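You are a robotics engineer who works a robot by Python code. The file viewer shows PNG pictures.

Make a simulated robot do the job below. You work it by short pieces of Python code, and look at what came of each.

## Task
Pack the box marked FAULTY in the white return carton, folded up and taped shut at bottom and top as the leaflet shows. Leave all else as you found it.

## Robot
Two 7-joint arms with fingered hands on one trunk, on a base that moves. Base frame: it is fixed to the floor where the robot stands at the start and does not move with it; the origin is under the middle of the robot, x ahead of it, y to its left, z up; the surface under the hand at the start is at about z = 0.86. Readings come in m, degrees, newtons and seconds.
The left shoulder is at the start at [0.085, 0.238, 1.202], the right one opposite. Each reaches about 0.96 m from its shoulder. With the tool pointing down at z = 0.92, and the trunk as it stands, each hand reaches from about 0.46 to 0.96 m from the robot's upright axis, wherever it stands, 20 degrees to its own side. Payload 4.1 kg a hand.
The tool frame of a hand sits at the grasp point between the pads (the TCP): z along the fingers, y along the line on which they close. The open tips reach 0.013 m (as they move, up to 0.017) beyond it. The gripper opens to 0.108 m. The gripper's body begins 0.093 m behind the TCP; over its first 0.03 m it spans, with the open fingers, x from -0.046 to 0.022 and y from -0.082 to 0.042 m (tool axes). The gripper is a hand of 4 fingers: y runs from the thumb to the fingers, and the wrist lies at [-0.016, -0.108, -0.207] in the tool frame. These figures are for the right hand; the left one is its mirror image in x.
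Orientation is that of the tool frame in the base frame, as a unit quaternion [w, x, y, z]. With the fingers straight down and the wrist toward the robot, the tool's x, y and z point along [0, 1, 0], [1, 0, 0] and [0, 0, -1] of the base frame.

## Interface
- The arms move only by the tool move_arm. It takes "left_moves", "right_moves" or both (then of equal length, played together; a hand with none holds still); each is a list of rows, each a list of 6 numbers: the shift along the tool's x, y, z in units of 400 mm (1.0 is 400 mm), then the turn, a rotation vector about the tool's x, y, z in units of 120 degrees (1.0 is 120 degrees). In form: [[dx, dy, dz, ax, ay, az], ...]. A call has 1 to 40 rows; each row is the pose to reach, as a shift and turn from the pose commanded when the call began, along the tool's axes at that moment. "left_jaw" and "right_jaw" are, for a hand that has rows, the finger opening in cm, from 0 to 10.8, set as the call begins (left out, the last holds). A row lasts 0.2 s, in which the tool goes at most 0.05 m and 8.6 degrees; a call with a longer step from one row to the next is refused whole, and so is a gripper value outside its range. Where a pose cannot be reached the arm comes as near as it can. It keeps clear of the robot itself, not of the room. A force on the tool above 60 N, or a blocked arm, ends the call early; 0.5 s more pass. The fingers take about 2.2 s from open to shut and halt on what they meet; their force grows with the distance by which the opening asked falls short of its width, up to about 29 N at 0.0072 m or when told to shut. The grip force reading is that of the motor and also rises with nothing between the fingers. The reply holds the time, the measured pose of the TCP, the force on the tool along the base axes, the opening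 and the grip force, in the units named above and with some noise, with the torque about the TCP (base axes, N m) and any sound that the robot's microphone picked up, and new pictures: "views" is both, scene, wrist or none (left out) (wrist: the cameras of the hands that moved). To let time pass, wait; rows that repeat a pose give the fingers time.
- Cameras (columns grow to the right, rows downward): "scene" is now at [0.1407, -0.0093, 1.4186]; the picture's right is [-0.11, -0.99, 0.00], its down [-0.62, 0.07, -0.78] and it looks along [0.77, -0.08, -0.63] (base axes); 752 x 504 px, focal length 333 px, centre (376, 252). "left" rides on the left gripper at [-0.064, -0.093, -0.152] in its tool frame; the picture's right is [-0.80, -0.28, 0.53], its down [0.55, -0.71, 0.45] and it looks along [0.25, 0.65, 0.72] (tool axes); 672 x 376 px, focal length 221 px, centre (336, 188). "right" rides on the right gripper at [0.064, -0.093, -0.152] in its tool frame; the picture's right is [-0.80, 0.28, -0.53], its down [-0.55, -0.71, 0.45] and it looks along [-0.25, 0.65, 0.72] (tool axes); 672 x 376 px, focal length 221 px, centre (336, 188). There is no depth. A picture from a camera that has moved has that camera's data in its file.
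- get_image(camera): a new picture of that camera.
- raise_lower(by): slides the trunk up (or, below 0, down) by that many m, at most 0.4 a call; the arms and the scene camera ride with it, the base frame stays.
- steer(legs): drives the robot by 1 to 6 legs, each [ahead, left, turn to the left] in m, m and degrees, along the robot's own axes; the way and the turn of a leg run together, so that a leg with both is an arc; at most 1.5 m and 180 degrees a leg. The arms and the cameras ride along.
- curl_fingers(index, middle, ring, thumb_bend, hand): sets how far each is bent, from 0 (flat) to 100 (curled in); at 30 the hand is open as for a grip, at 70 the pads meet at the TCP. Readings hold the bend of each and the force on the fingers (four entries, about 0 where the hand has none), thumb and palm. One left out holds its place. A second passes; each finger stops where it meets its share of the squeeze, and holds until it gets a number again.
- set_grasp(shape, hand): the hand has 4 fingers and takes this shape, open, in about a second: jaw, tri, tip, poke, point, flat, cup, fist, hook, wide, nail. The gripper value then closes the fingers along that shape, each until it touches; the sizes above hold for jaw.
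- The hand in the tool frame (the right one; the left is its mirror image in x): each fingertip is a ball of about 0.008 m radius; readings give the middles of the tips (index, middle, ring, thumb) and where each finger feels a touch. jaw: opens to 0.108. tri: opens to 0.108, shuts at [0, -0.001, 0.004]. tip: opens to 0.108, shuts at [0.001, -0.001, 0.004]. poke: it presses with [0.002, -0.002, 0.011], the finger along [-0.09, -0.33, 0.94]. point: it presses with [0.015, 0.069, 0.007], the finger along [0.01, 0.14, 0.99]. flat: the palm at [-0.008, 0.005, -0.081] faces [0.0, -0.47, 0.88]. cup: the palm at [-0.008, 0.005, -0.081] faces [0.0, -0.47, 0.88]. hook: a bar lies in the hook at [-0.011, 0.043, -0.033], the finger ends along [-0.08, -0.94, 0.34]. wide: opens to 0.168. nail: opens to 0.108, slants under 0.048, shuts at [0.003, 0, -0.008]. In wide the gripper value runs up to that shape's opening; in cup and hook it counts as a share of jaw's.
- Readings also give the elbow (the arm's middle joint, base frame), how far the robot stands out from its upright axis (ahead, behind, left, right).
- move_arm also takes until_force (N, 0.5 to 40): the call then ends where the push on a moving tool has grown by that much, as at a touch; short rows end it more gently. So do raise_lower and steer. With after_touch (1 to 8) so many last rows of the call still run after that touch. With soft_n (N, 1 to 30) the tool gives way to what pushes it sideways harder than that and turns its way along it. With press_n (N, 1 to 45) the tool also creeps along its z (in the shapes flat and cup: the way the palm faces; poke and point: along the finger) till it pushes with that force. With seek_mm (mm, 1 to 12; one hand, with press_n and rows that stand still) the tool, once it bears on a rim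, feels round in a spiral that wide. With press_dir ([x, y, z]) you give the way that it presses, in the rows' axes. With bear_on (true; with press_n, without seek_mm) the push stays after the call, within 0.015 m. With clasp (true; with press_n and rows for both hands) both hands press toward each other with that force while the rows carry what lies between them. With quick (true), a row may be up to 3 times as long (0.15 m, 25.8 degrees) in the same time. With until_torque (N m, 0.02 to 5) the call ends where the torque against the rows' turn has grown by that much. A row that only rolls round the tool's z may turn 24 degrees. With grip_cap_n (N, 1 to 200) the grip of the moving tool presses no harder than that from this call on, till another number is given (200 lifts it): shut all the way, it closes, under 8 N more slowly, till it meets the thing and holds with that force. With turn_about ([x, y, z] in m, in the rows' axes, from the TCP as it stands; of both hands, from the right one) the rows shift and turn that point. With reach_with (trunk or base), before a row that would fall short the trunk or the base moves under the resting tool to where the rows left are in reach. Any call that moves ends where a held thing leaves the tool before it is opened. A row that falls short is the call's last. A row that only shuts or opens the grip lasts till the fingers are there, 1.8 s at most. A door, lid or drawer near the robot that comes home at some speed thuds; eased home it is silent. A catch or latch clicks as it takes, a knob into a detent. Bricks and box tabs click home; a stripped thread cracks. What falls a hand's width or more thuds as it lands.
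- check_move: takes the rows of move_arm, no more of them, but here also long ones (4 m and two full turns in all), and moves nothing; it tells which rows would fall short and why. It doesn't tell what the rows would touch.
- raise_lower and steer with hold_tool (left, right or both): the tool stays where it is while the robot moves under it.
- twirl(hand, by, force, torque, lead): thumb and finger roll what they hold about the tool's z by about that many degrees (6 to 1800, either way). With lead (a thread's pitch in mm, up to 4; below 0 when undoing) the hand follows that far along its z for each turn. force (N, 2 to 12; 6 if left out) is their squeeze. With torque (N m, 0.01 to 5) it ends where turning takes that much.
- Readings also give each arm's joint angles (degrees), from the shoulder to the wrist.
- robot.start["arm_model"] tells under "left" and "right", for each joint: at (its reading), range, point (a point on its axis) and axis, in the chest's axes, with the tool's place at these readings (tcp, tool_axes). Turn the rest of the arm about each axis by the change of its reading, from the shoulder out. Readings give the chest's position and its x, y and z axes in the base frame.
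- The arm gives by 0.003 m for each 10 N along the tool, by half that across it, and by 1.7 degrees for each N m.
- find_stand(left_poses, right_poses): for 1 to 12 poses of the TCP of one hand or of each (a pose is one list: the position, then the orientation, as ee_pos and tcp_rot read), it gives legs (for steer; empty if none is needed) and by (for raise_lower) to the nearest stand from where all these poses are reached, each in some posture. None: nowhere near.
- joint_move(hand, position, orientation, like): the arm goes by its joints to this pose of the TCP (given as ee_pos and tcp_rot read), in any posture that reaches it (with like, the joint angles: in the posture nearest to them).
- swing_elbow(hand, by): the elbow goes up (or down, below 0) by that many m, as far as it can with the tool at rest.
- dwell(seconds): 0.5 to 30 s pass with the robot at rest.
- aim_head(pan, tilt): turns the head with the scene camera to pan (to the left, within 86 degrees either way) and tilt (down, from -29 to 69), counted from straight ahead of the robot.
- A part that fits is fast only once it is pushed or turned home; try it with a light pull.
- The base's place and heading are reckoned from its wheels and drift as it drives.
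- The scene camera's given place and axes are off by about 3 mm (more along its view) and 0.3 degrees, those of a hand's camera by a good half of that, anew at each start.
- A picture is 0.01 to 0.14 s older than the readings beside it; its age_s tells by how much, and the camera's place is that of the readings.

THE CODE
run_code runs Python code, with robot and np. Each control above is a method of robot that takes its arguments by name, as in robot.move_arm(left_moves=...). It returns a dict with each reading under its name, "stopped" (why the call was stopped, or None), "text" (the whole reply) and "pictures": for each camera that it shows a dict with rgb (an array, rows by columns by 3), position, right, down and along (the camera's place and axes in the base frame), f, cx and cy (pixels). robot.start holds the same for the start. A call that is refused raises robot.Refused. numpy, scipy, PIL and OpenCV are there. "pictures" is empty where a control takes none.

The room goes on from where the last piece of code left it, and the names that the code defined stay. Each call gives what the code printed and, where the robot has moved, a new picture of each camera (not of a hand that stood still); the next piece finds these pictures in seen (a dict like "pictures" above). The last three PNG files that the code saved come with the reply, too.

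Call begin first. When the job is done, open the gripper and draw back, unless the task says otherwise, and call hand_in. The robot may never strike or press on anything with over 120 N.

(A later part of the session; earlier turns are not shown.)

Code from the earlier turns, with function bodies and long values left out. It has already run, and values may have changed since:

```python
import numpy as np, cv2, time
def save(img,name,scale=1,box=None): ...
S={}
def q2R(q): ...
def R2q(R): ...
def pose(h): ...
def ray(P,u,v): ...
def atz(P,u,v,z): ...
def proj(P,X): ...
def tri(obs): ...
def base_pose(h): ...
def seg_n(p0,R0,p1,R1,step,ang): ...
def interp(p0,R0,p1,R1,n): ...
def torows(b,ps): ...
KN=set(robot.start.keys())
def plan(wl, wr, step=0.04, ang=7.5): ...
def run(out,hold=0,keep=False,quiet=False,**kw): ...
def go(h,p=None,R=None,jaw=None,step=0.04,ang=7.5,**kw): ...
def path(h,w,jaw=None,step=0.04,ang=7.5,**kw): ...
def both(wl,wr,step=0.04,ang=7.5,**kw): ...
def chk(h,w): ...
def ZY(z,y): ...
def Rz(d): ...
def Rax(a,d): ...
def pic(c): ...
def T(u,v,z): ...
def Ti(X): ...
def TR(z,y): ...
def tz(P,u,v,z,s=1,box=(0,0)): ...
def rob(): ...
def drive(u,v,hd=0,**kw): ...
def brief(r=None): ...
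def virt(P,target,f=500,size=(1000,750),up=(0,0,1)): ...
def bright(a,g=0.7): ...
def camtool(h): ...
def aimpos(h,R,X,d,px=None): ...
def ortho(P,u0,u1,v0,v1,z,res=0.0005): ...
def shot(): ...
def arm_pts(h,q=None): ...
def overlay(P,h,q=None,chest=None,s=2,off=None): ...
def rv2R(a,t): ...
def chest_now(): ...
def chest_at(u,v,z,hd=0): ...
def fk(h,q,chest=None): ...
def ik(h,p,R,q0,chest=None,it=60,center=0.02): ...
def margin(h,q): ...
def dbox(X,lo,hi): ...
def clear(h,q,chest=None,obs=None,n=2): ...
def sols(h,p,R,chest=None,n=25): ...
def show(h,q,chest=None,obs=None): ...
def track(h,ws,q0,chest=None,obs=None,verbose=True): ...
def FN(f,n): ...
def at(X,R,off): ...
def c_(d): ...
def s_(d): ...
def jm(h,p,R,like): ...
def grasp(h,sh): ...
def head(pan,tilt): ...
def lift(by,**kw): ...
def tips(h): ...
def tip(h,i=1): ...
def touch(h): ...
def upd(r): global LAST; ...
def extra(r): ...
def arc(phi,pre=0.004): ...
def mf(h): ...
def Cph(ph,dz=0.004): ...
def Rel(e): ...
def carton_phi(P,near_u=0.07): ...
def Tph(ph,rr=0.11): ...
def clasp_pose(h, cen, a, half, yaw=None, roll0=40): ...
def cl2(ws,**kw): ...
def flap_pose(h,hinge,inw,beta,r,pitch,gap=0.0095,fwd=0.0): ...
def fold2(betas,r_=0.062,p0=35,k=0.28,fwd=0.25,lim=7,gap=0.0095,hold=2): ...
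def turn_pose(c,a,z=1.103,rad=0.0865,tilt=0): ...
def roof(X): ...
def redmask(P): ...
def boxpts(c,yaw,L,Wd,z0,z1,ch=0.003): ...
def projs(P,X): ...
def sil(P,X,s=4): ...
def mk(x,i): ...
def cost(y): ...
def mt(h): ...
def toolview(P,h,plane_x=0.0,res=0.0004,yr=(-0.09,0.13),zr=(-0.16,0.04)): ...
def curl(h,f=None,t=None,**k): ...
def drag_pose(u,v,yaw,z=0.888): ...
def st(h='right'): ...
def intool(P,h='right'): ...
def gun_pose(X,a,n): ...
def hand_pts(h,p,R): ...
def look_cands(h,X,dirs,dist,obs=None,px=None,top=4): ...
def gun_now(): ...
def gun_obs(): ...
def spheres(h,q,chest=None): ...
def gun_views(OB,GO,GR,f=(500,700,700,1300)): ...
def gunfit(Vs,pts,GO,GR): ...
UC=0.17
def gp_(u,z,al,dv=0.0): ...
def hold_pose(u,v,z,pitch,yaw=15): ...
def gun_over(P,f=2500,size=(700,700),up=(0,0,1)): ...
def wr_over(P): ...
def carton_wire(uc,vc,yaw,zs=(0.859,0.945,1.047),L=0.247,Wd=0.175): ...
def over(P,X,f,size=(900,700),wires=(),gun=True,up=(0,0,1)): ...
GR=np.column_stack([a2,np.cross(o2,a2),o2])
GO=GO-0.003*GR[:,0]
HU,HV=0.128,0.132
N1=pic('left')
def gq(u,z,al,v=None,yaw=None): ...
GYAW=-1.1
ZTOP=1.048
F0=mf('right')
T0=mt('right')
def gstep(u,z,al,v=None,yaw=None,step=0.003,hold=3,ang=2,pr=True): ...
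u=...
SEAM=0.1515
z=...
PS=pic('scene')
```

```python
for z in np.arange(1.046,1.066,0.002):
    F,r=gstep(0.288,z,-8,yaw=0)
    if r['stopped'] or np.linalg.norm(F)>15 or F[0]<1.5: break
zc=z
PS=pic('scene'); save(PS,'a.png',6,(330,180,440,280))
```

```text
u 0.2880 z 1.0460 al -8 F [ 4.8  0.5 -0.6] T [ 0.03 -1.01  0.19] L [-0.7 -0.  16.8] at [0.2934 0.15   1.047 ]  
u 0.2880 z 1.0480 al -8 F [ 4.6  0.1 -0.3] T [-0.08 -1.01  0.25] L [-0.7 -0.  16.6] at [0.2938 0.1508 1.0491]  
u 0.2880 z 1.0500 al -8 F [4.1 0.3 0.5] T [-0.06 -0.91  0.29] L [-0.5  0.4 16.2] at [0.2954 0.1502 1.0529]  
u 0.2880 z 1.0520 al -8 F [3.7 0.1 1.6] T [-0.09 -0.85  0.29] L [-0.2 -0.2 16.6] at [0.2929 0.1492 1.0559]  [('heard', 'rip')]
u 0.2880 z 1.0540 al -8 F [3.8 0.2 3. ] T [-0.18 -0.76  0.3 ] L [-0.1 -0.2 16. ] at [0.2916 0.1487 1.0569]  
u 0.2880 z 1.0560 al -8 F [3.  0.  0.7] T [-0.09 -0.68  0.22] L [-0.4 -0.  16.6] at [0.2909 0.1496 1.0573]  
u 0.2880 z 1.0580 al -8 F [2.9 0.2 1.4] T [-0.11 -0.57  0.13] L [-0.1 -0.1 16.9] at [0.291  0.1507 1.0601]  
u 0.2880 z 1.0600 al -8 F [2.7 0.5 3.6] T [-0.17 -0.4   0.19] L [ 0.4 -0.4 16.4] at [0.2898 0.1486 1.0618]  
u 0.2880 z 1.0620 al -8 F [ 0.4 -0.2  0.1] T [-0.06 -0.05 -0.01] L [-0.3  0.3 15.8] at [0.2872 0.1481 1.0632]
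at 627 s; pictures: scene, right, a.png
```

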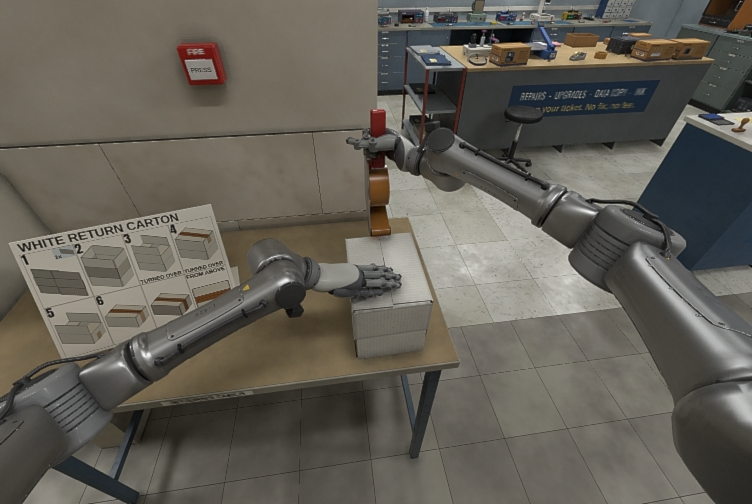

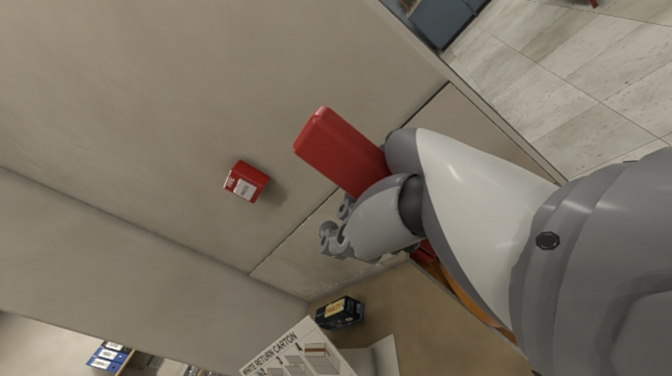

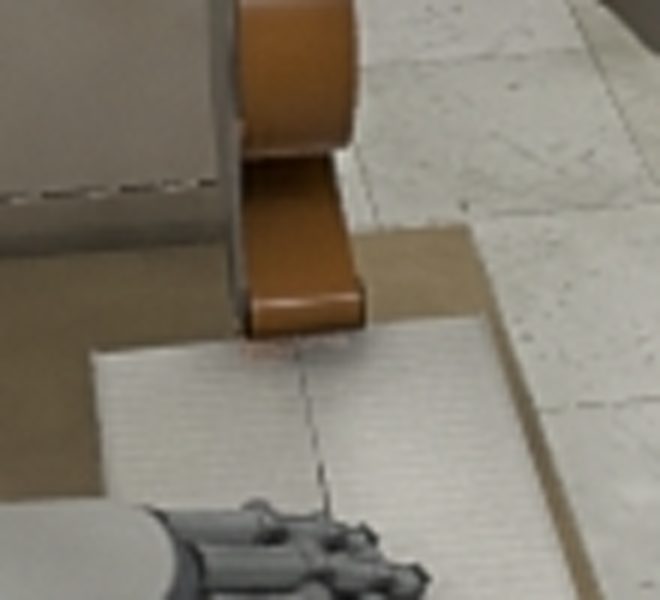

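```python
SEAM=0.1525
z=1.061
for k in range(5):
    F,r=gstep(0.288,z,-8,yaw=-0.5,step=0.002)
    if F[2]>5: break
    z-=0.001
def roll(u_from,u_to,al_from,al_to,z,du=0.008,target=6.5,gain=0.00022):
    n=max(1,int(round(abs(u_to-u_from)/du)))
    for k in range(1,n+1):
        u=u_from+(u_to-u_from)*k/n; al=al_from+(al_to-al_from)*k/n
        F,r=gstep(u,z,al,step=0.003,ang=1.2,hold=2)
        if r['stopped'] or np.linalg.norm(F)>22: print('ABORT'); break
        z+=np.clip((F[2]-target)*gain*(1+(s_(al)**2)*5),-0.002,0.002)
    return u,z,al
u,z,al=roll(0.288,0.24,-8,-2,z)
PS=pic('scene'); save(PS,'a.png',6,(330,180,440,300))
```

```text
u 0.2880 z 1.0610 al -8 F [0.1 0.4 1. ] T [-0.07  0.04  0.  ] L [ 0.2 -0.3 15.5] at [0.2854 0.1485 1.0623]  
u 0.2880 z 1.0600 al -8 F [0.3 0.4 3.6] T [-0.22  0.12 -0.01] L [-0.2 -0.6 16.6] at [0.2864 0.1493 1.0621]  
u 0.2880 z 1.0590 al -8 F [0.7 0.6 6.3] T [-0.32  0.17  0.02] L [ 0.3 -0.8 16.6] at [0.2858 0.1481 1.0627]  
u 0.2800 z 1.0590 al -7 F [0.4 0.1 4.4] T [-0.22  0.21 -0.02] L [-0.2 -0.4 16.8] at [0.2772 0.1487 1.062 ]  
u 0.2720 z 1.0585 al -6 F [ 0.6 -0.2  6.8] T [-0.4   0.19  0.02] L [-0.1  0.3 15.7] at [0.2704 0.1485 1.0622]  [('heard', 'rip')]
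u 0.2640 z 1.0586 al -5 F [ 0.5 -0.4  5. ] T [-0.34  0.1   0.03] L [-0.3  0.4 15.6] at [0.2623 0.1471 1.0616]  
u 0.2560 z 1.0582 al -4 F [1.  0.2 7.2] T [-0.36  0.15  0.01] L [ 0.1 -0.9 17.1] at [0.2522 0.1496 1.0613]  [('heard', 'rip')]
u 0.2480 z 1.0584 al -3 F [ 0.3 -0.3  7.2] T [-0.44  0.16  0.05] L [-0.1  0.7 15.5] at [0.2449 0.1491 1.0601]  
u 0.2400 z 1.0585 al -2 F [ 0.4 -0.4  5. ] T [-0.3   0.08  0.02] L [-0.3  0.5 16.6] at [0.2386 0.1493 1.0602]
at 640 s; pictures: scene, right, a.png
```

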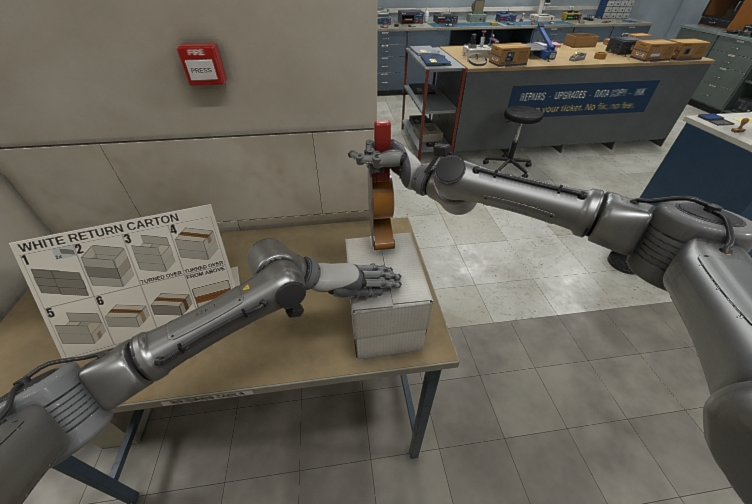

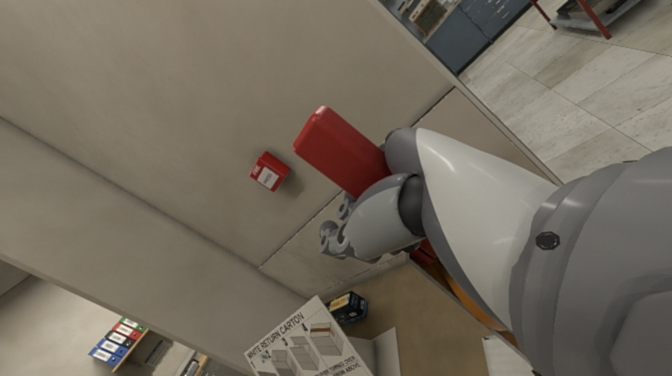

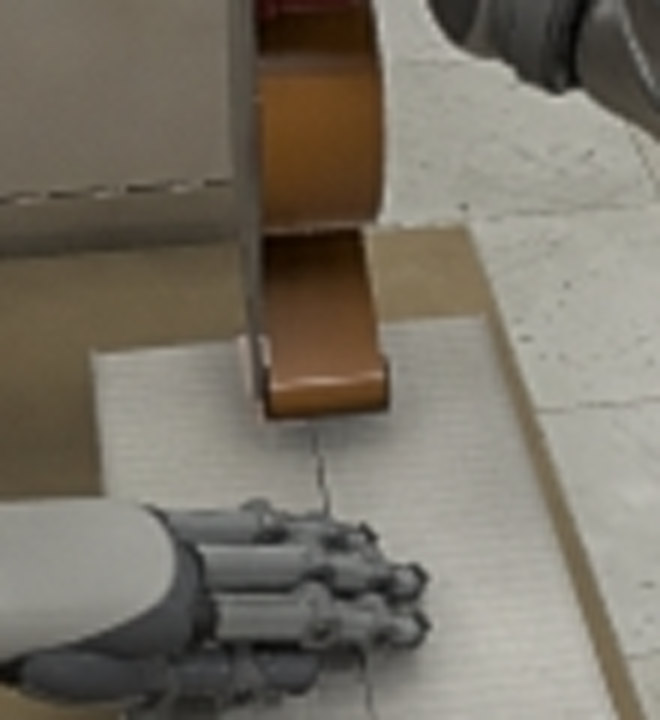

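```python
SEAM=0.1545
u,z,al=roll(0.24,0.192,-2,6,z)
PS=pic('scene'); save(PS,'a.png',6,(330,180,440,300))
```

```text
u 0.2320 z 1.0582 al -1 F [0.3 0.4 5.9] T [-0.35  0.05  0.  ] L [-0.2 -0.4 16.9] at [0.2294 0.1507 1.06  ]  [('heard', 'rip')]
u 0.2240 z 1.0581 al 1 F [0.1 0.  5.9] T [-0.45  0.11  0.03] L [ 0.1  0.4 17. ] at [0.2201 0.1508 1.0613]  
u 0.2160 z 1.0579 al 2 F [0.6 0.  7.8] T [-0.52  0.04  0.04] L [ 0.   0.6 15.4] at [0.2148 0.1507 1.0606]  [('heard', 'rip')]
u 0.2080 z 1.0582 al 3 F [0.5 0.3 6.2] T [-0.33  0.    0.02] L [-0.1 -0.6 16.4] at [0.2055 0.1499 1.0614]  
u 0.2000 z 1.0581 al 5 F [0.9 0.2 7.8] T [-0.46 -0.06  0.04] L [-0.   0.1 16.5] at [0.1984 0.1506 1.0617]  
u 0.1920 z 1.0585 al 6 F [ 0.2 -0.1  2.6] T [-0.14  0.04 -0.05] L [-1.   0.8 15.5] at [0.1903 0.153  1.0618]  [('heard', 'rip')]
at 651 s; pictures: scene, right, a.png
```

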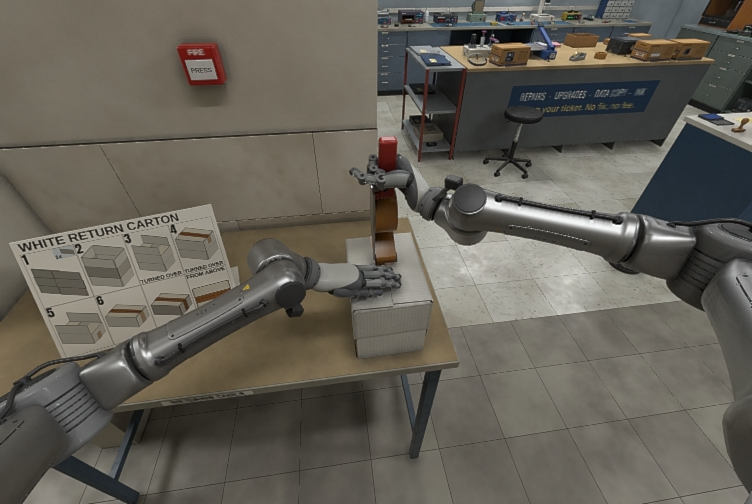

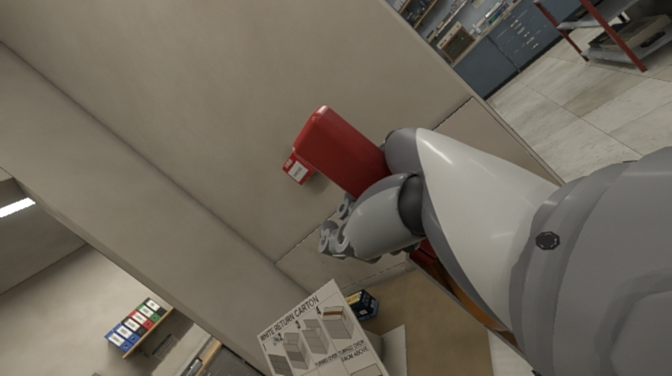

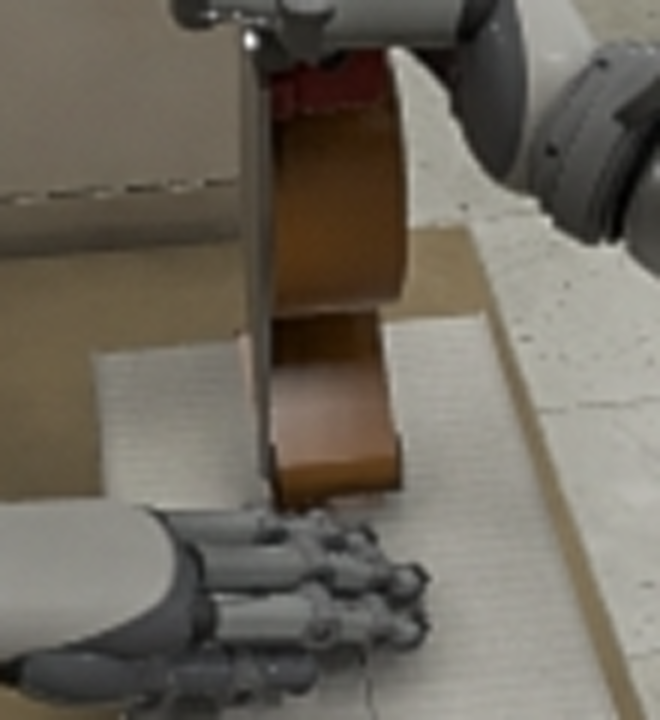

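```python
for k in range(4):
    z-=0.001; F,r=gstep(u,z,al,step=0.002)
    if F[2]>7: break
r=path('left',[hold_pose(HU,HV,1.07,19.5,15),hold_pose(HU,0.20,1.08,24,15),hold_pose(0.15,0.218,1.075,36,10)],step=0.008,ang=3,hold=1,keep=True,quiet=True); print(mf('left'),mf('right')-F0)
for zz in np.arange(1.058,1.035,-0.003):
    r=go('left',*hold_pose(0.15,0.218,zz,36,10),step=0.004,hold=2,keep=True,quiet=True); print(round(zz,4),mf('left'),S['left_finger forces'],touch('left'),mf('right')-F0)
    if mf('left')[2]>11: break
HZ2=zz; print(tips('left'))
PS=pic('scene'); save(PS,'a.png',6,(330,180,450,330))
```

```text
u 0.1920 z 1.0565 al 6 F [0.4 0.1 6.8] T [-0.3   0.02 -0.02] L [ 0.1  0.  15.9] at [0.1888 0.1535 1.0601]  
u 0.1920 z 1.0555 al 6 F [ 0.2  0.2 10. ] T [-0.47  0.04 -0.01] L [ 0.9 -0.3 15.6] at [0.1896 0.1528 1.06  ]  
[-0.37 -0.16 -0.3 ] [ 0.49  0.61 11.06]
1.058 [ 0.19 -0.02  0.15] [0.1, 0.0, 0.0, 0.0, 0.0, 0.0] None [-0.16  1.11 11.66]
1.055 [-0.15  0.17  1.03] [0.1, 0.9, 0.1, 0.0, 0.1, 0.0] [None, [0.152, 0.217, 1.047], None, None] [ 0.21  0.14 11.2 ]
1.052 [0.   0.17 2.56] [0.1, 2.5, 0.0, 0.0, 0.0, 0.1] [None, [0.151, 0.216, 1.048], None, None] [ 0.08  0.25 11.05]
1.049 [0.11 0.4  5.02] [0.0, 5.0, 0.0, 0.0, 0.0, 0.0] [None, [0.152, 0.216, 1.049], None, None] [ 0.26  0.   10.68]
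1.046 [-0.8   0.43  6.91] [0.0, 7.5, 0.0, 0.0, 0.1, 0.1] [None, [0.151, 0.215, 1.049], None, None] [ 0.07 -0.16 10.86]
1.043 [-0.55  0.86 10.06] [0.0, 10.4, 0.0, 0.0, 0.0, 0.0] [None, [0.151, 0.214, 1.051], None, None] [ 0.19 -0.2  10.61]
1.04 [-0.8   0.56 12.62] [0.1, 12.6, 0.0, 0.0, 0.1, 0.0] [None, [0.151, 0.214, 1.048], None, None] [ 0.52 -0.34 10.08]
[[0.1255 0.222  1.0565]
 [0.1502 0.2147 1.0532]
 [0.1731 0.2269 1.0574]
 [0.1163 0.2699 1.0653]]
at 665 s; pictures: scene, left, a.png
```

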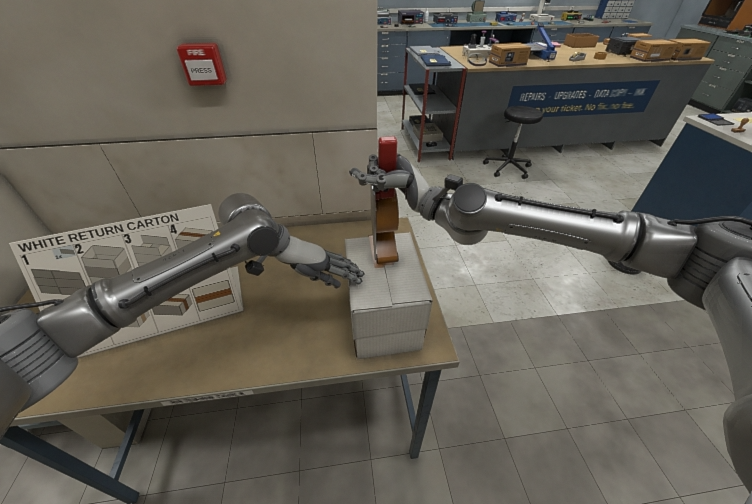

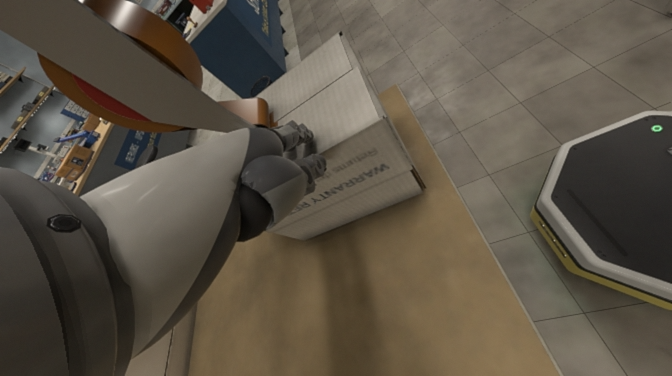

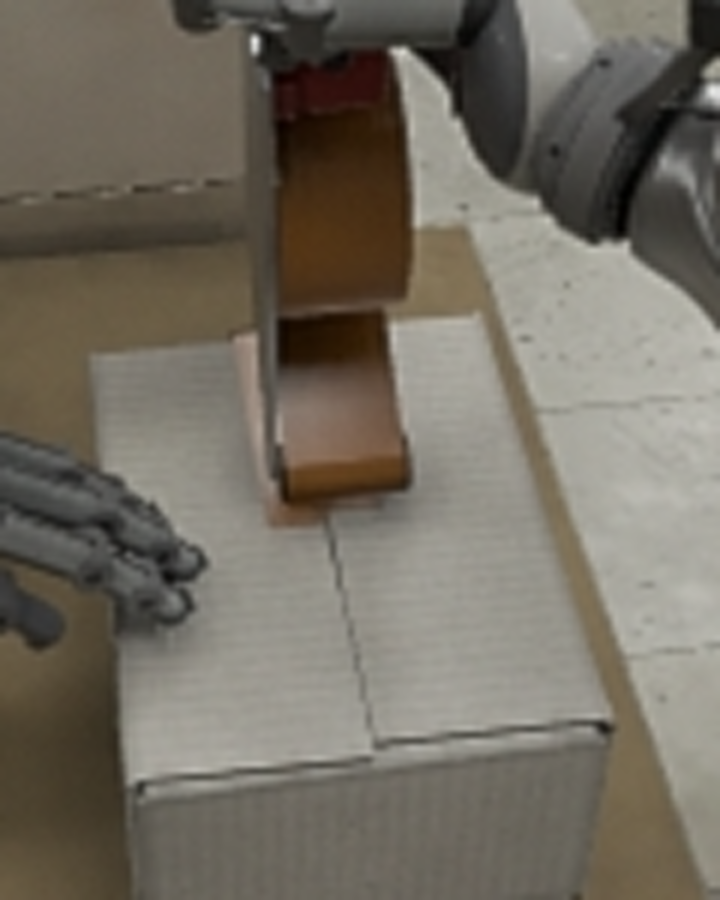

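```python
SEAM=0.1555
z+=0.0008
u,z,al=roll(0.192,0.128,6,24,z,target=6.5)
PS=pic('scene'); save(PS,'a.png',6,(330,180,450,330))
u,z,al=roll(0.128,0.072,24,42,z,target=6.0)
PS=pic('scene'); save(PS,'b.png',6,(330,180,450,330)); print(S['right_joint angles'])
```

```text
u 0.1840 z 1.0563 al 8 F [0.7 0.4 7.6] T [-0.47 -0.07  0.  ] L [-1.5  0.4 15. ] at [0.1838 0.1518 1.0614]  
u 0.1760 z 1.0566 al 10 F [ 0.7 -0.1  7.4] T [-0.4  -0.12  0.03] L [-1.  -0.5 14.4] at [0.1752 0.1512 1.0609]  
u 0.1680 z 1.0568 al 13 F [0.8 0.4 7.3] T [-0.42 -0.2   0.06] L [-0.6  0.7 14.6] at [0.1662 0.1515 1.0609]  [('heard', 'rip')]
u 0.1600 z 1.0571 al 15 F [0.6 0.1 5.2] T [-0.37 -0.16  0.03] L [-0.5 -0.3 14.7] at [0.1577 0.1542 1.0612]  
u 0.1520 z 1.0567 al 17 F [0.6 0.4 5. ] T [-0.3  -0.17 -0.01] L [-0.2 -0.1 15.3] at [0.1498 0.1531 1.0606]  [('heard', 'rip')]
u 0.1440 z 1.0562 al 20 F [0.8 0.1 6.3] T [-0.34 -0.29  0.04] L [-0.1  0.3 14.8] at [0.1439 0.1535 1.0614]  
u 0.1360 z 1.0561 al 22 F [ 0.  -0.5  6.3] T [-0.47 -0.3   0.04] L [-0.4  0.7 15.4] at [0.136  0.1531 1.061 ]  
u 0.1280 z 1.0560 al 24 F [0.4 0.  6.6] T [-0.38 -0.4   0.03] L [-0.6  0.7 14.1] at [0.1286 0.1533 1.0586]  [('heard', 'rip')]
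u 0.1200 z 1.0561 al 27 F [0.3 0.1 5.2] T [-0.36 -0.21  0.  ] L [-0.5  0.2 14.2] at [0.1186 0.1535 1.0594]  
u 0.1120 z 1.0557 al 29 F [ 0.4 -0.1  4.6] T [-0.24 -0.29  0.04] L [-0.9  0.1 14.7] at [0.1107 0.1527 1.0592]  [('heard', 'rip')]
u 0.1040 z 1.0551 al 32 F [0.8 0.3 4.5] T [-0.31 -0.34  0.  ] L [-0.6  0.9 14.2] at [0.1044 0.1538 1.0586]  
u 0.0960 z 1.0543 al 34 F [-0.   0.4  5.4] T [-0.31 -0.38  0.  ] L [-0.3  0.  14.6] at [0.095  0.1542 1.0597]  
u 0.0880 z 1.0539 al 37 F [ 0.1 -0.3  4.5] T [-0.26 -0.38  0.01] L [ 0.1 -0.1 14.5] at [0.0906 0.1553 1.0578]  [('heard', 'rip')]
u 0.0800 z 1.0530 al 39 F [ 0.6 -0.1  4.5] T [-0.25 -0.37 -0.02] L [-0.8 -0.3 14.8] at [0.0795 0.154  1.0574]  
u 0.0720 z 1.0520 al 42 F [0.  0.2 4.9] T [-0.3  -0.38 -0.01] L [-0.2  0.1 14.4] at [0.0725 0.1546 1.0571]  
[26.5, 58.5, -63.7, 135.2, 73.7, 38.1, 19.7]
at 692 s; pictures: scene, right, a.png, b.png
```

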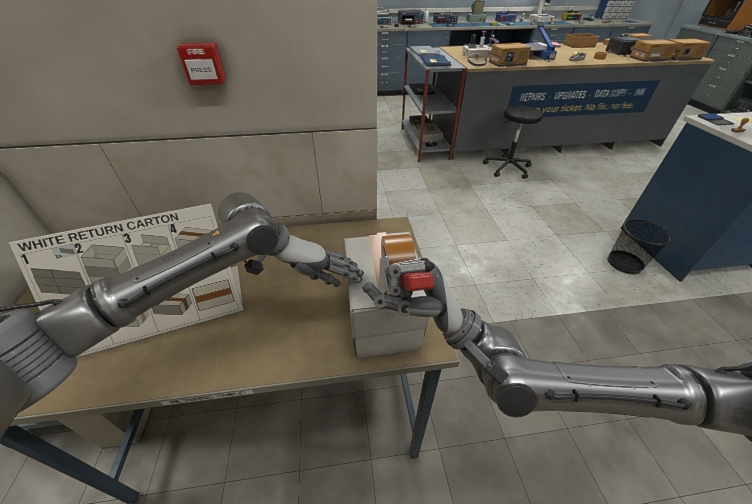

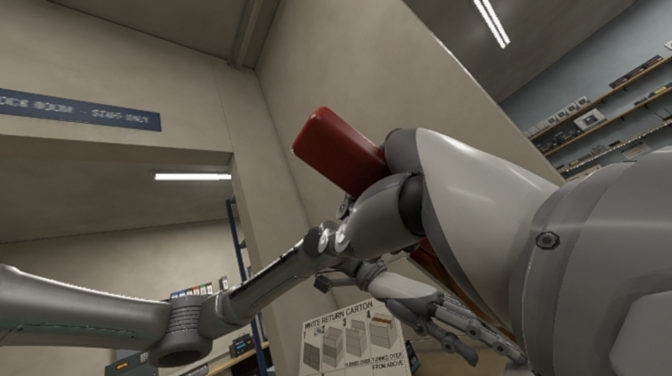

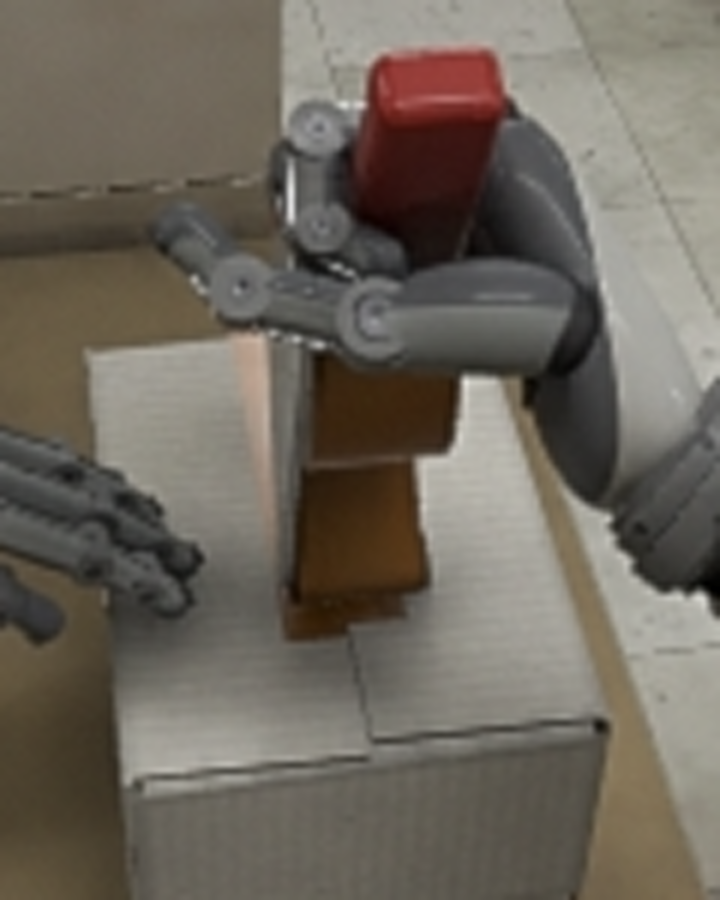

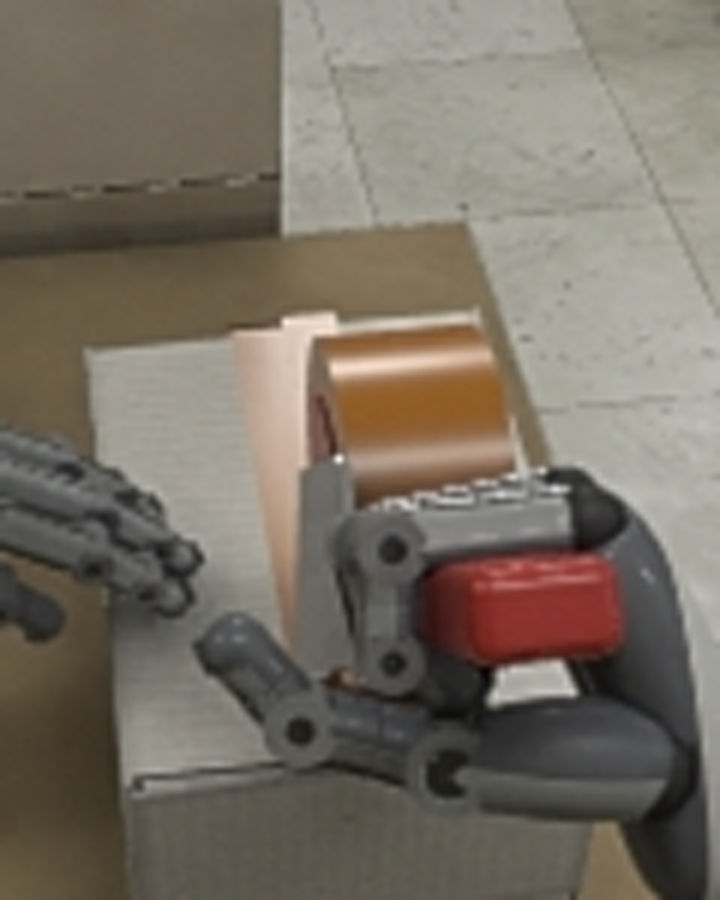

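```python
def Cmat(al,kn=0.27,ka=2.8):
    n=np.array([c_(al),s_(al)]);a=np.array([s_(al),-c_(al)]); return (np.outer(n,n)/kn+np.outer(a,a)/ka)*1e-3
def follow(u,z,al,N,nsteps,al_max,ds=0.003,Ft=5.5,stop=None,dal=1.2):
    for k in range(nsteps):
        F=(mf('right')-F0)[[0,2]]; m=np.linalg.norm(F)
        if m>1.5:
            g=np.degrees(np.arctan2(-F[0],F[1])); g0=np.degrees(np.arctan2(-N[0],N[1])); g=np.clip(max(g,g0-3),0,90); N=np.array([-s_(g),c_(g)])
        t=np.array([-N[1],N[0]]); d=ds*t-0.6*(Cmat(al)@N)*(Ft-F@N)
        d*=min(1,0.006/np.linalg.norm(d)); u+=d[0]; z+=d[1]; al=min(al_max,al+dal)
        F3,r=gstep(u,z,al,hold=3)
        if r['stopped'] or np.linalg.norm(F3)>15: print('ABORT'); break
        if stop is not None and stop(u,z,N): break
    return u,z,al,N
N=np.array([0,1.])
u,z,al,N=follow(u,z,al,N,22,55,stop=lambda u,z,N:N[1]<0.15)
A=pic('left'); im,_=over(A,(0.06,0.16,1.04),900,(900,700),gun=False); save(im,'a.png')
```

```text
u 0.0684 z 1.0506 al 43 F [0.5 0.1 5.4] T [-0.26 -0.57  0.  ] L [-0.9 -0.6 14.2] at [0.0696 0.1539 1.0562]  
u 0.0654 z 1.0505 al 44 F [0.2 0.  4.8] T [-0.31 -0.48 -0.01] L [-0.6  0.4 14.9] at [0.0666 0.1564 1.0562]  [('heard', 'rip')]
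u 0.0616 z 1.0497 al 46 F [0.5 0.1 5.7] T [-0.36 -0.65  0.03] L [-0.4 -0.1 14.5] at [0.0627 0.1554 1.0554]  
u 0.0588 z 1.0499 al 47 F [ 0.3 -0.   5. ] T [-0.31 -0.48 -0.01] L [-0.3  0.3 15. ] at [0.0593 0.156  1.057 ]  
u 0.0553 z 1.0492 al 48 F [0.  0.  5.2] T [-0.3  -0.54 -0.02] L [-0.6 -0.2 14.4] at [0.0557 0.1556 1.0552]  
u 0.0520 z 1.0488 al 49 F [0.4 0.1 5.1] T [-0.34 -0.63  0.02] L [-0.7  0.5 15. ] at [0.0514 0.1563 1.0558]  
u 0.0486 z 1.0483 al 50 F [ 0.1 -0.   5. ] T [-0.27 -0.55 -0.03] L [-0.6  0.1 14.3] at [0.0493 0.1553 1.0545]  
u 0.0451 z 1.0476 al 52 F [0.5 0.  4.7] T [-0.31 -0.62  0.01] L [-0.2  0.5 14.8] at [0.0463 0.1565 1.0549]  
u 0.0413 z 1.0464 al 53 F [-1.1  0.1  1.7] T [ 0.    0.45 -0.03] L [-0.4  0.6 14.7] at [0.0378 0.158  1.0468]  
u 0.0377 z 1.0422 al 54 F [ 0.2  0.2 -0.3] T [ 0.    0.35 -0.02] L [-0.6  0.5 14.8] at [0.0378 0.157  1.044 ]  
u 0.0342 z 1.0373 al 55 F [-0.1  0.3  0.1] T [ 0.01  0.38 -0.02] L [-0.5  1.2 14.5] at [0.0329 0.1589 1.0385]  
u 0.0307 z 1.0325 al 55 F [0.  0.4 0.2] T [ 0.01  0.38 -0.04] L [-0.5  0.1 14.7] at [0.0291 0.157  1.035 ]  
u 0.0272 z 1.0276 al 55 F [ 0.3  0.1 -0.2] T [-0.01  0.32 -0.01] L [-0.7  0.3 14.5] at [0.0264 0.1577 1.0289]  
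u 0.0237 z 1.0227 al 55 F [-0.4  0.4 -0.2] T [ 0.03  0.37 -0.01] L [-0.2  0.1 14.8] at [0.0221 0.1579 1.0242]  
u 0.0202 z 1.0178 al 55 F [0.  0.2 0. ] T [ 0.    0.35 -0.01] L [-0.2 -0.  14.8] at [0.0196 0.1579 1.0166]  
u 0.0167 z 1.0129 al 55 F [ 0.1 -0.  -0.3] T [-0.03  0.37 -0.02] L [-0.4  0.1 14.9] at [0.0165 0.1579 1.0149]  
u 0.0133 z 1.0080 al 55 F [0.1 0.4 0.1] T [-0.    0.38  0.  ] L [-0.3  0.4 14.8] at [0.0123 0.1564 1.0095]  
u 0.0098 z 1.0032 al 55 F [ 0.3 -0.2 -0. ] T [ 0.03  0.34 -0.02] L [-0.7  0.4 14.7] at [0.0097 0.157  1.0055]  
u 0.0063 z 0.9983 al 55 F [-0.1  0.2  0.1] T [ 0.03  0.34 -0.03] L [-0.4 -0.1 14.6] at [0.0049 0.1575 1.0015]  
u 0.0028 z 0.9934 al 55 F [ 0.2  0.2 -0. ] T [ 0.06  0.36 -0.05] L [-0.2  0.  14.6] at [0.0012 0.1576 0.9945]  
u -0.0007 z 0.9885 al 55 F [-0.2 -0.4 -0.5] T [0.04 0.33 0.  ] L [-0.6  0.4 14.8] at [-0.0018  0.1577  0.9896]  
u -0.0041 z 0.9836 al 55 F [-0.1  0.2 -0. ] T [0.04 0.32 0.  ] L [-0.4  0.1 15. ] at [-0.0046  0.1584  0.9847]
at 724 s; pictures: scene, right, a.png
```

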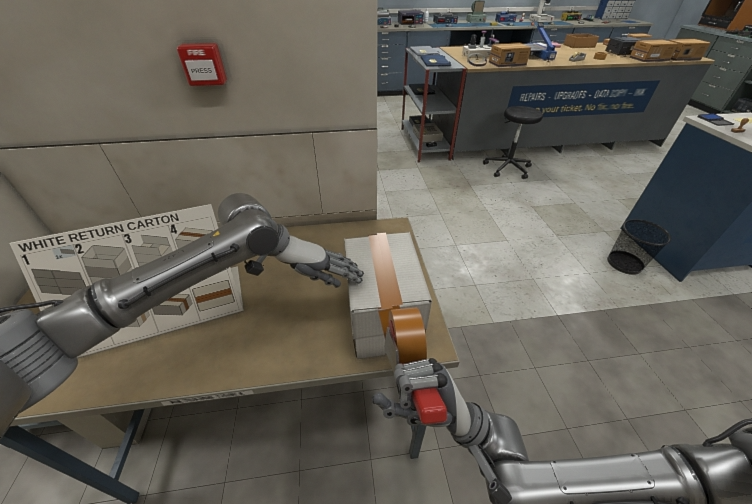

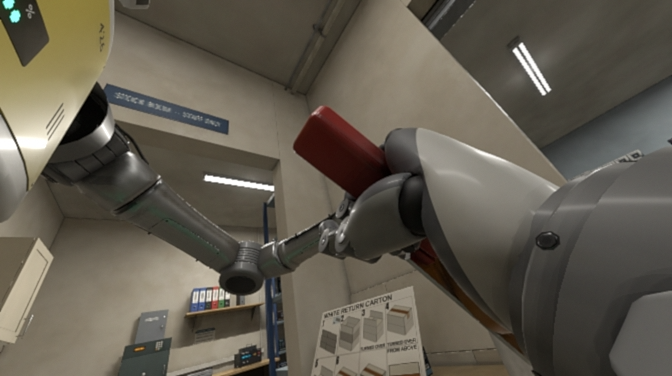

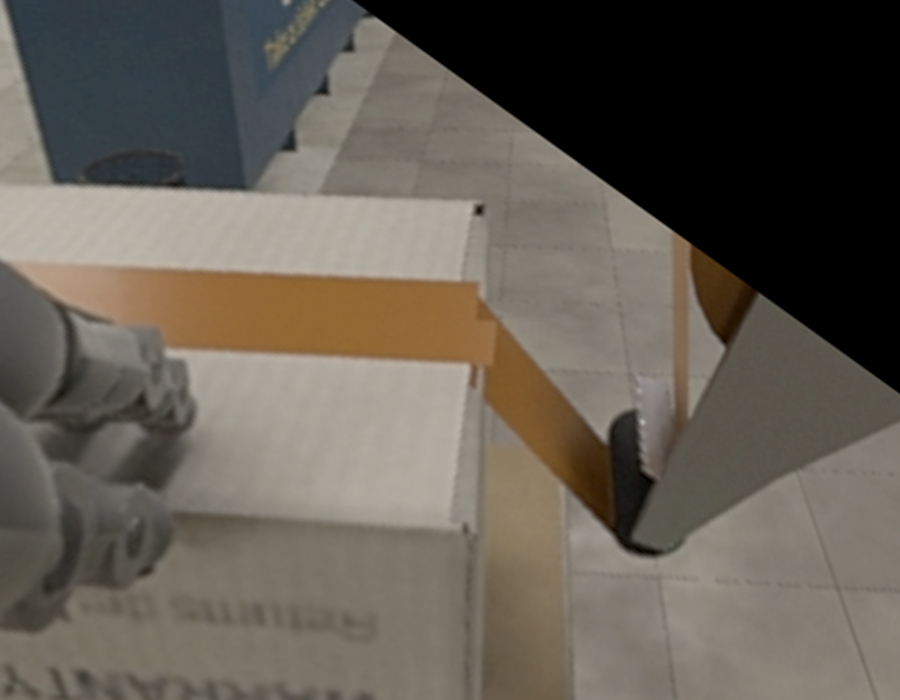

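```python
import inspect
P=pic('scene'); Pr=pic('right'); Pl=pic('left')
X=T(0.03,0.155,1.01)
a=virt(P,X,1100,(800,700)); b=virt(Pr,X,900,(800,700)); c=virt(Pl,X,900,(800,700))
save(np.hstack([bright(a['rgb']),bright(b['rgb'])]),'a.png'); save(bright(c['rgb']),'b.png'); save(P,'c.png',1.5)
print(gun_now())
```

```text
(array([-0.0046,  0.1584,  0.9847]), array([[ 0.8173,  0.5758, -0.0229],
       [-0.0176, -0.0148, -0.9997],
       [-0.576 ,  0.8174, -0.002 ]]))
at 724 s; pictures: a.png, b.png, c.png
```

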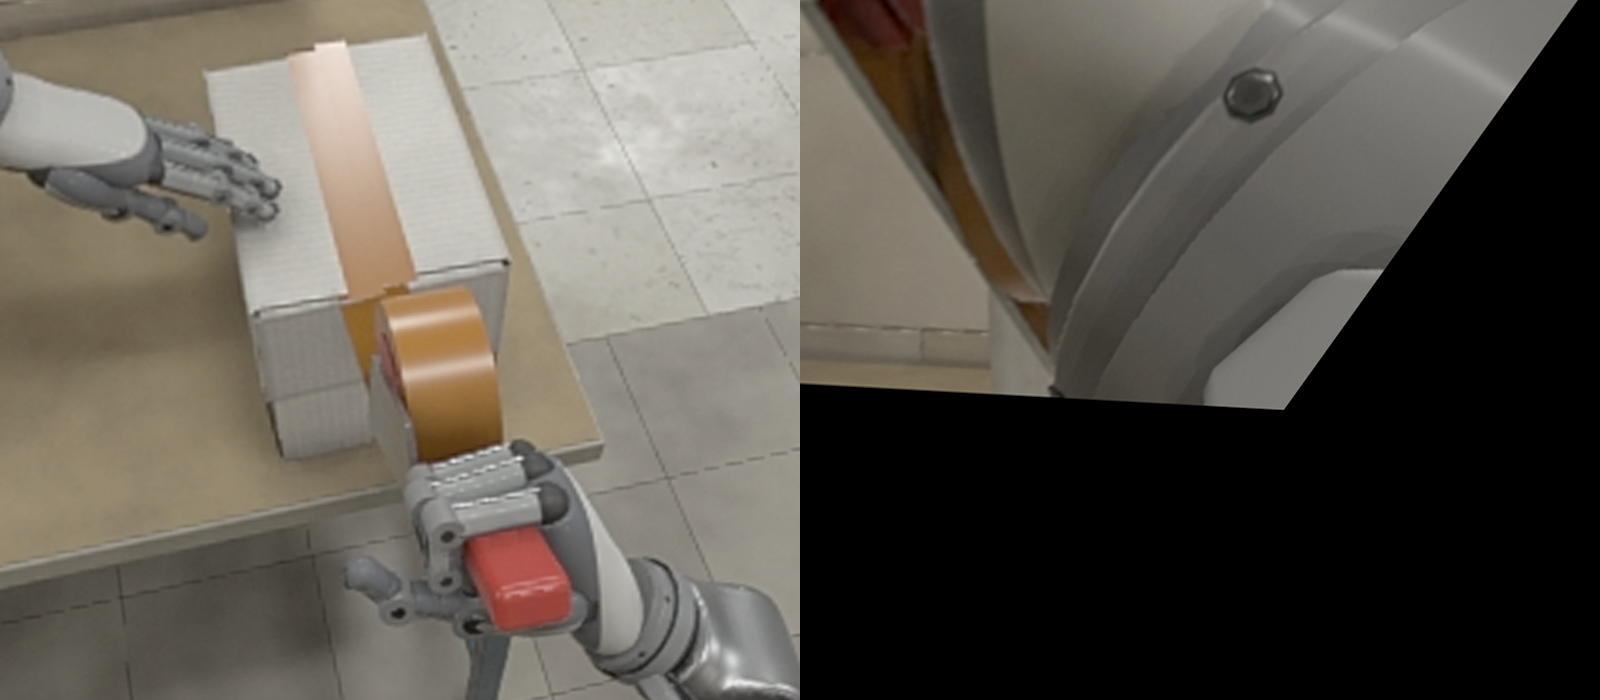

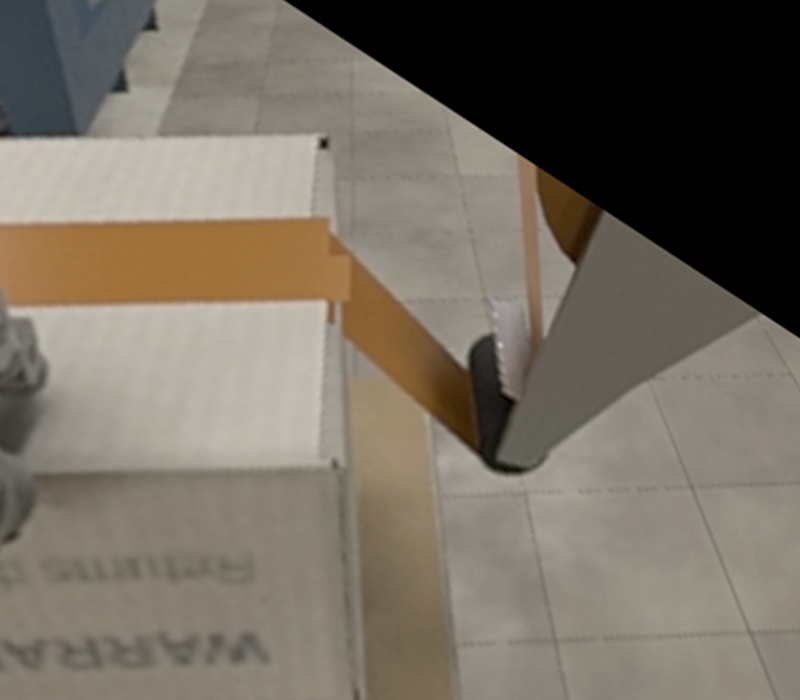

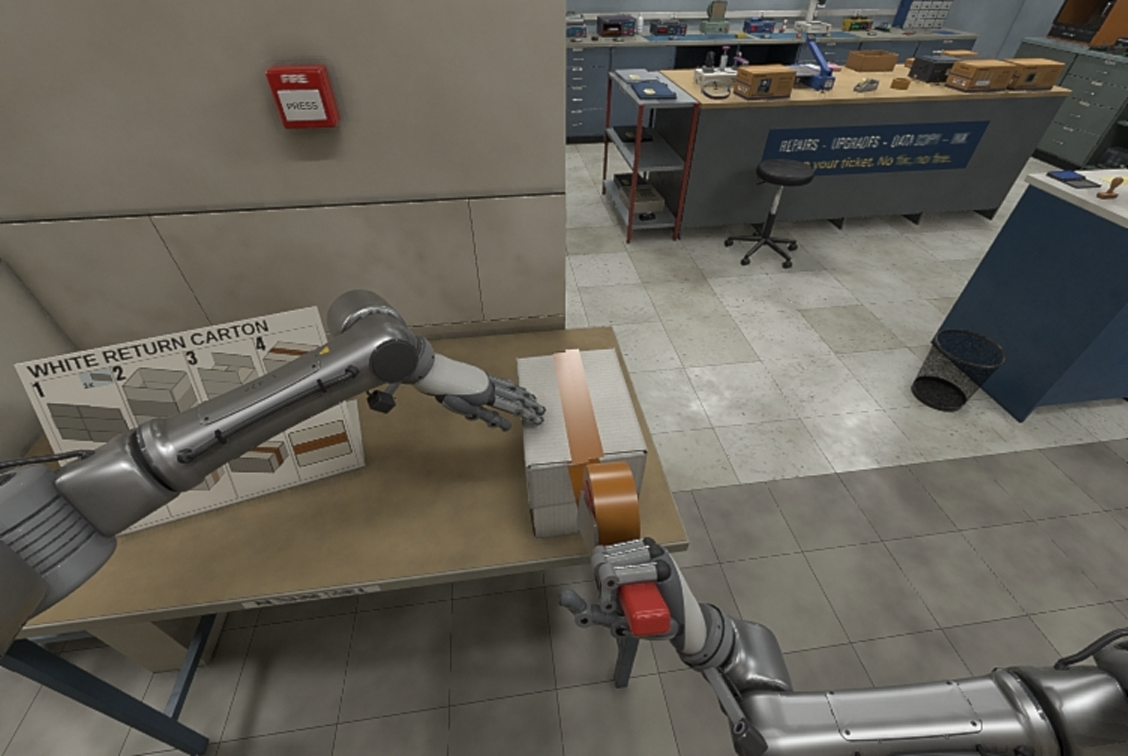

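```python
def lv(name='a.png',X=None,f=1100):
    Pl=pic('left'); X=T(0.04,0.155,1.02) if X is None else X
    V=virt(Pl,X,f,(700,600)); return bright(V['rgb'])
ims=[]
for u,z in ((0.012,0.993),(0.022,1.005)):
    F,r=gstep(u,z,55,step=0.004); ims.append(lv())
save(np.hstack(ims),'a.png')
```

```text
u 0.0120 z 0.9930 al 55 F [ 0.2  0.1 -0.3] T [ 0.01  0.33 -0.01] L [-0.6  0.4 14.8] at [0.0103 0.1568 0.9938]  
u 0.0220 z 1.0050 al 55 F [ 0.3 -0.4  0. ] T [-0.01  0.37  0.  ] L [-0.5  1.  15.7] at [0.0206 0.1565 1.0056]
at 727 s; pictures: scene, right, a.png
```

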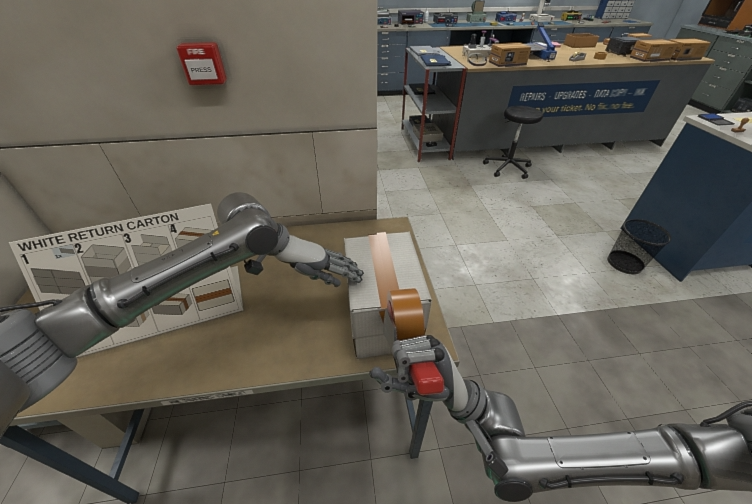

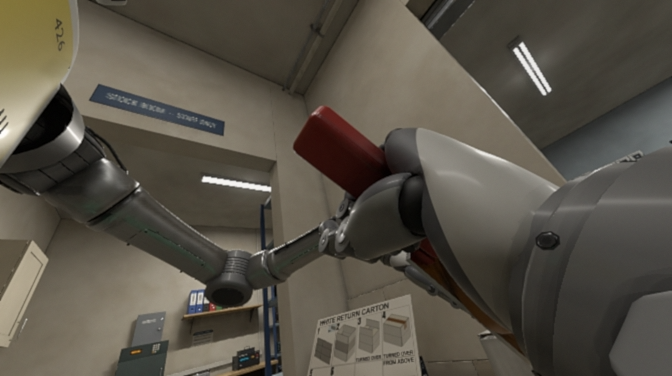

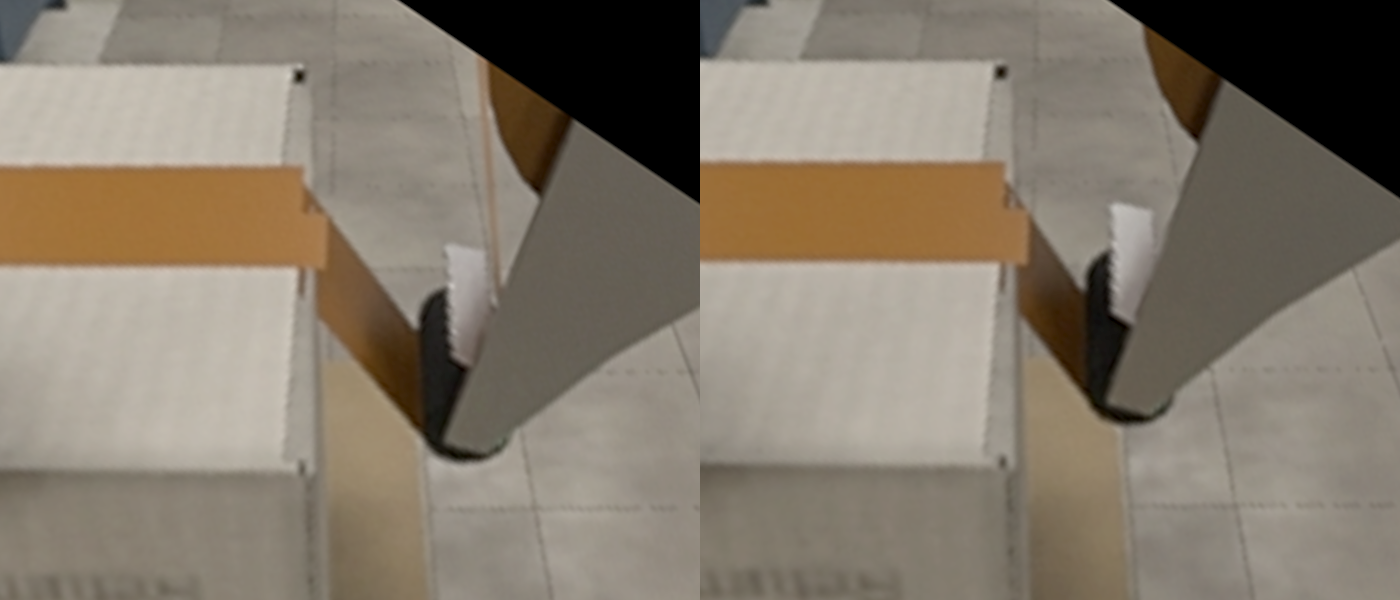

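```python
ims=[]
u,z=0.034,1.028
F,r=gstep(u,z,55,step=0.004); ims.append(lv())
for k in range(12):
    u+=0.002
    if F[0]<-1: z+=0.0016
    F,r=gstep(u,z,55)
    if F[0]<-4.8 or r['stopped']: break
ims.append(lv())
save(np.hstack(ims),'a.png')
```

```text
u 0.0340 z 1.0280 al 55 F [-0.1 -0.2 -0.7] T [ 0.02  0.34 -0.01] L [-0.3 -0.2 14.5] at [0.0322 0.1562 1.0298]  
u 0.0360 z 1.0280 al 55 F [ 0.2  0.2 -0.1] T [-0.05  0.36 -0.02] L [-0.7  0.6 15. ] at [0.0346 0.1566 1.0293]  
u 0.0380 z 1.0280 al 55 F [ 0.3  0.2 -0.1] T [0.01 0.38 0.  ] L [-0.4  0.5 14.2] at [0.0374 0.1574 1.0289]  
u 0.0400 z 1.0280 al 55 F [-0.4  0.  -0.2] T [ 0.01  0.33 -0.04] L [-0.3  0.6 14.8] at [0.0379 0.157  1.0288]  
u 0.0420 z 1.0280 al 55 F [-0.9  0.1 -0.1] T [ 0.02  0.49 -0.06] L [-0.4 -0.4 14.8] at [0.0407 0.1586 1.03  ]  
u 0.0440 z 1.0280 al 55 F [-1.3  0.2  0.3] T [ 0.06  0.74 -0.11] L [-0.5  0.6 15.6] at [0.0416 0.1568 1.0297]  
u 0.0460 z 1.0296 al 55 F [-2.4  0.2  0.1] T [ 0.05  0.75 -0.16] L [ 0.   0.3 14.6] at [0.043  0.1569 1.0302]  
u 0.0480 z 1.0312 al 55 F [-2.8 -0.2 -0.5] T [ 0.03  0.87 -0.2 ] L [-0.   0.7 14.9] at [0.0447 0.1556 1.0304]  
u 0.0500 z 1.0328 al 55 F [-3.5  0.3 -0.3] T [ 0.02  0.98 -0.26] L [-0.1  0.6 14.3] at [0.0459 0.1572 1.0322]  
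u 0.0520 z 1.0344 al 55 F [-4.4  0.4 -0.4] T [ 0.02  1.12 -0.25] L [ 0.4  0.3 14.3] at [0.0461 0.1568 1.0311]  [('heard', 'rip')]
u 0.0540 z 1.0360 al 55 F [-5.3  0.4  0.1] T [ 0.02  1.23 -0.29] L [ 0.1  0.6 14.2] at [0.0483 0.1572 1.0338]
at 740 s; pictures: scene, right, a.png
```

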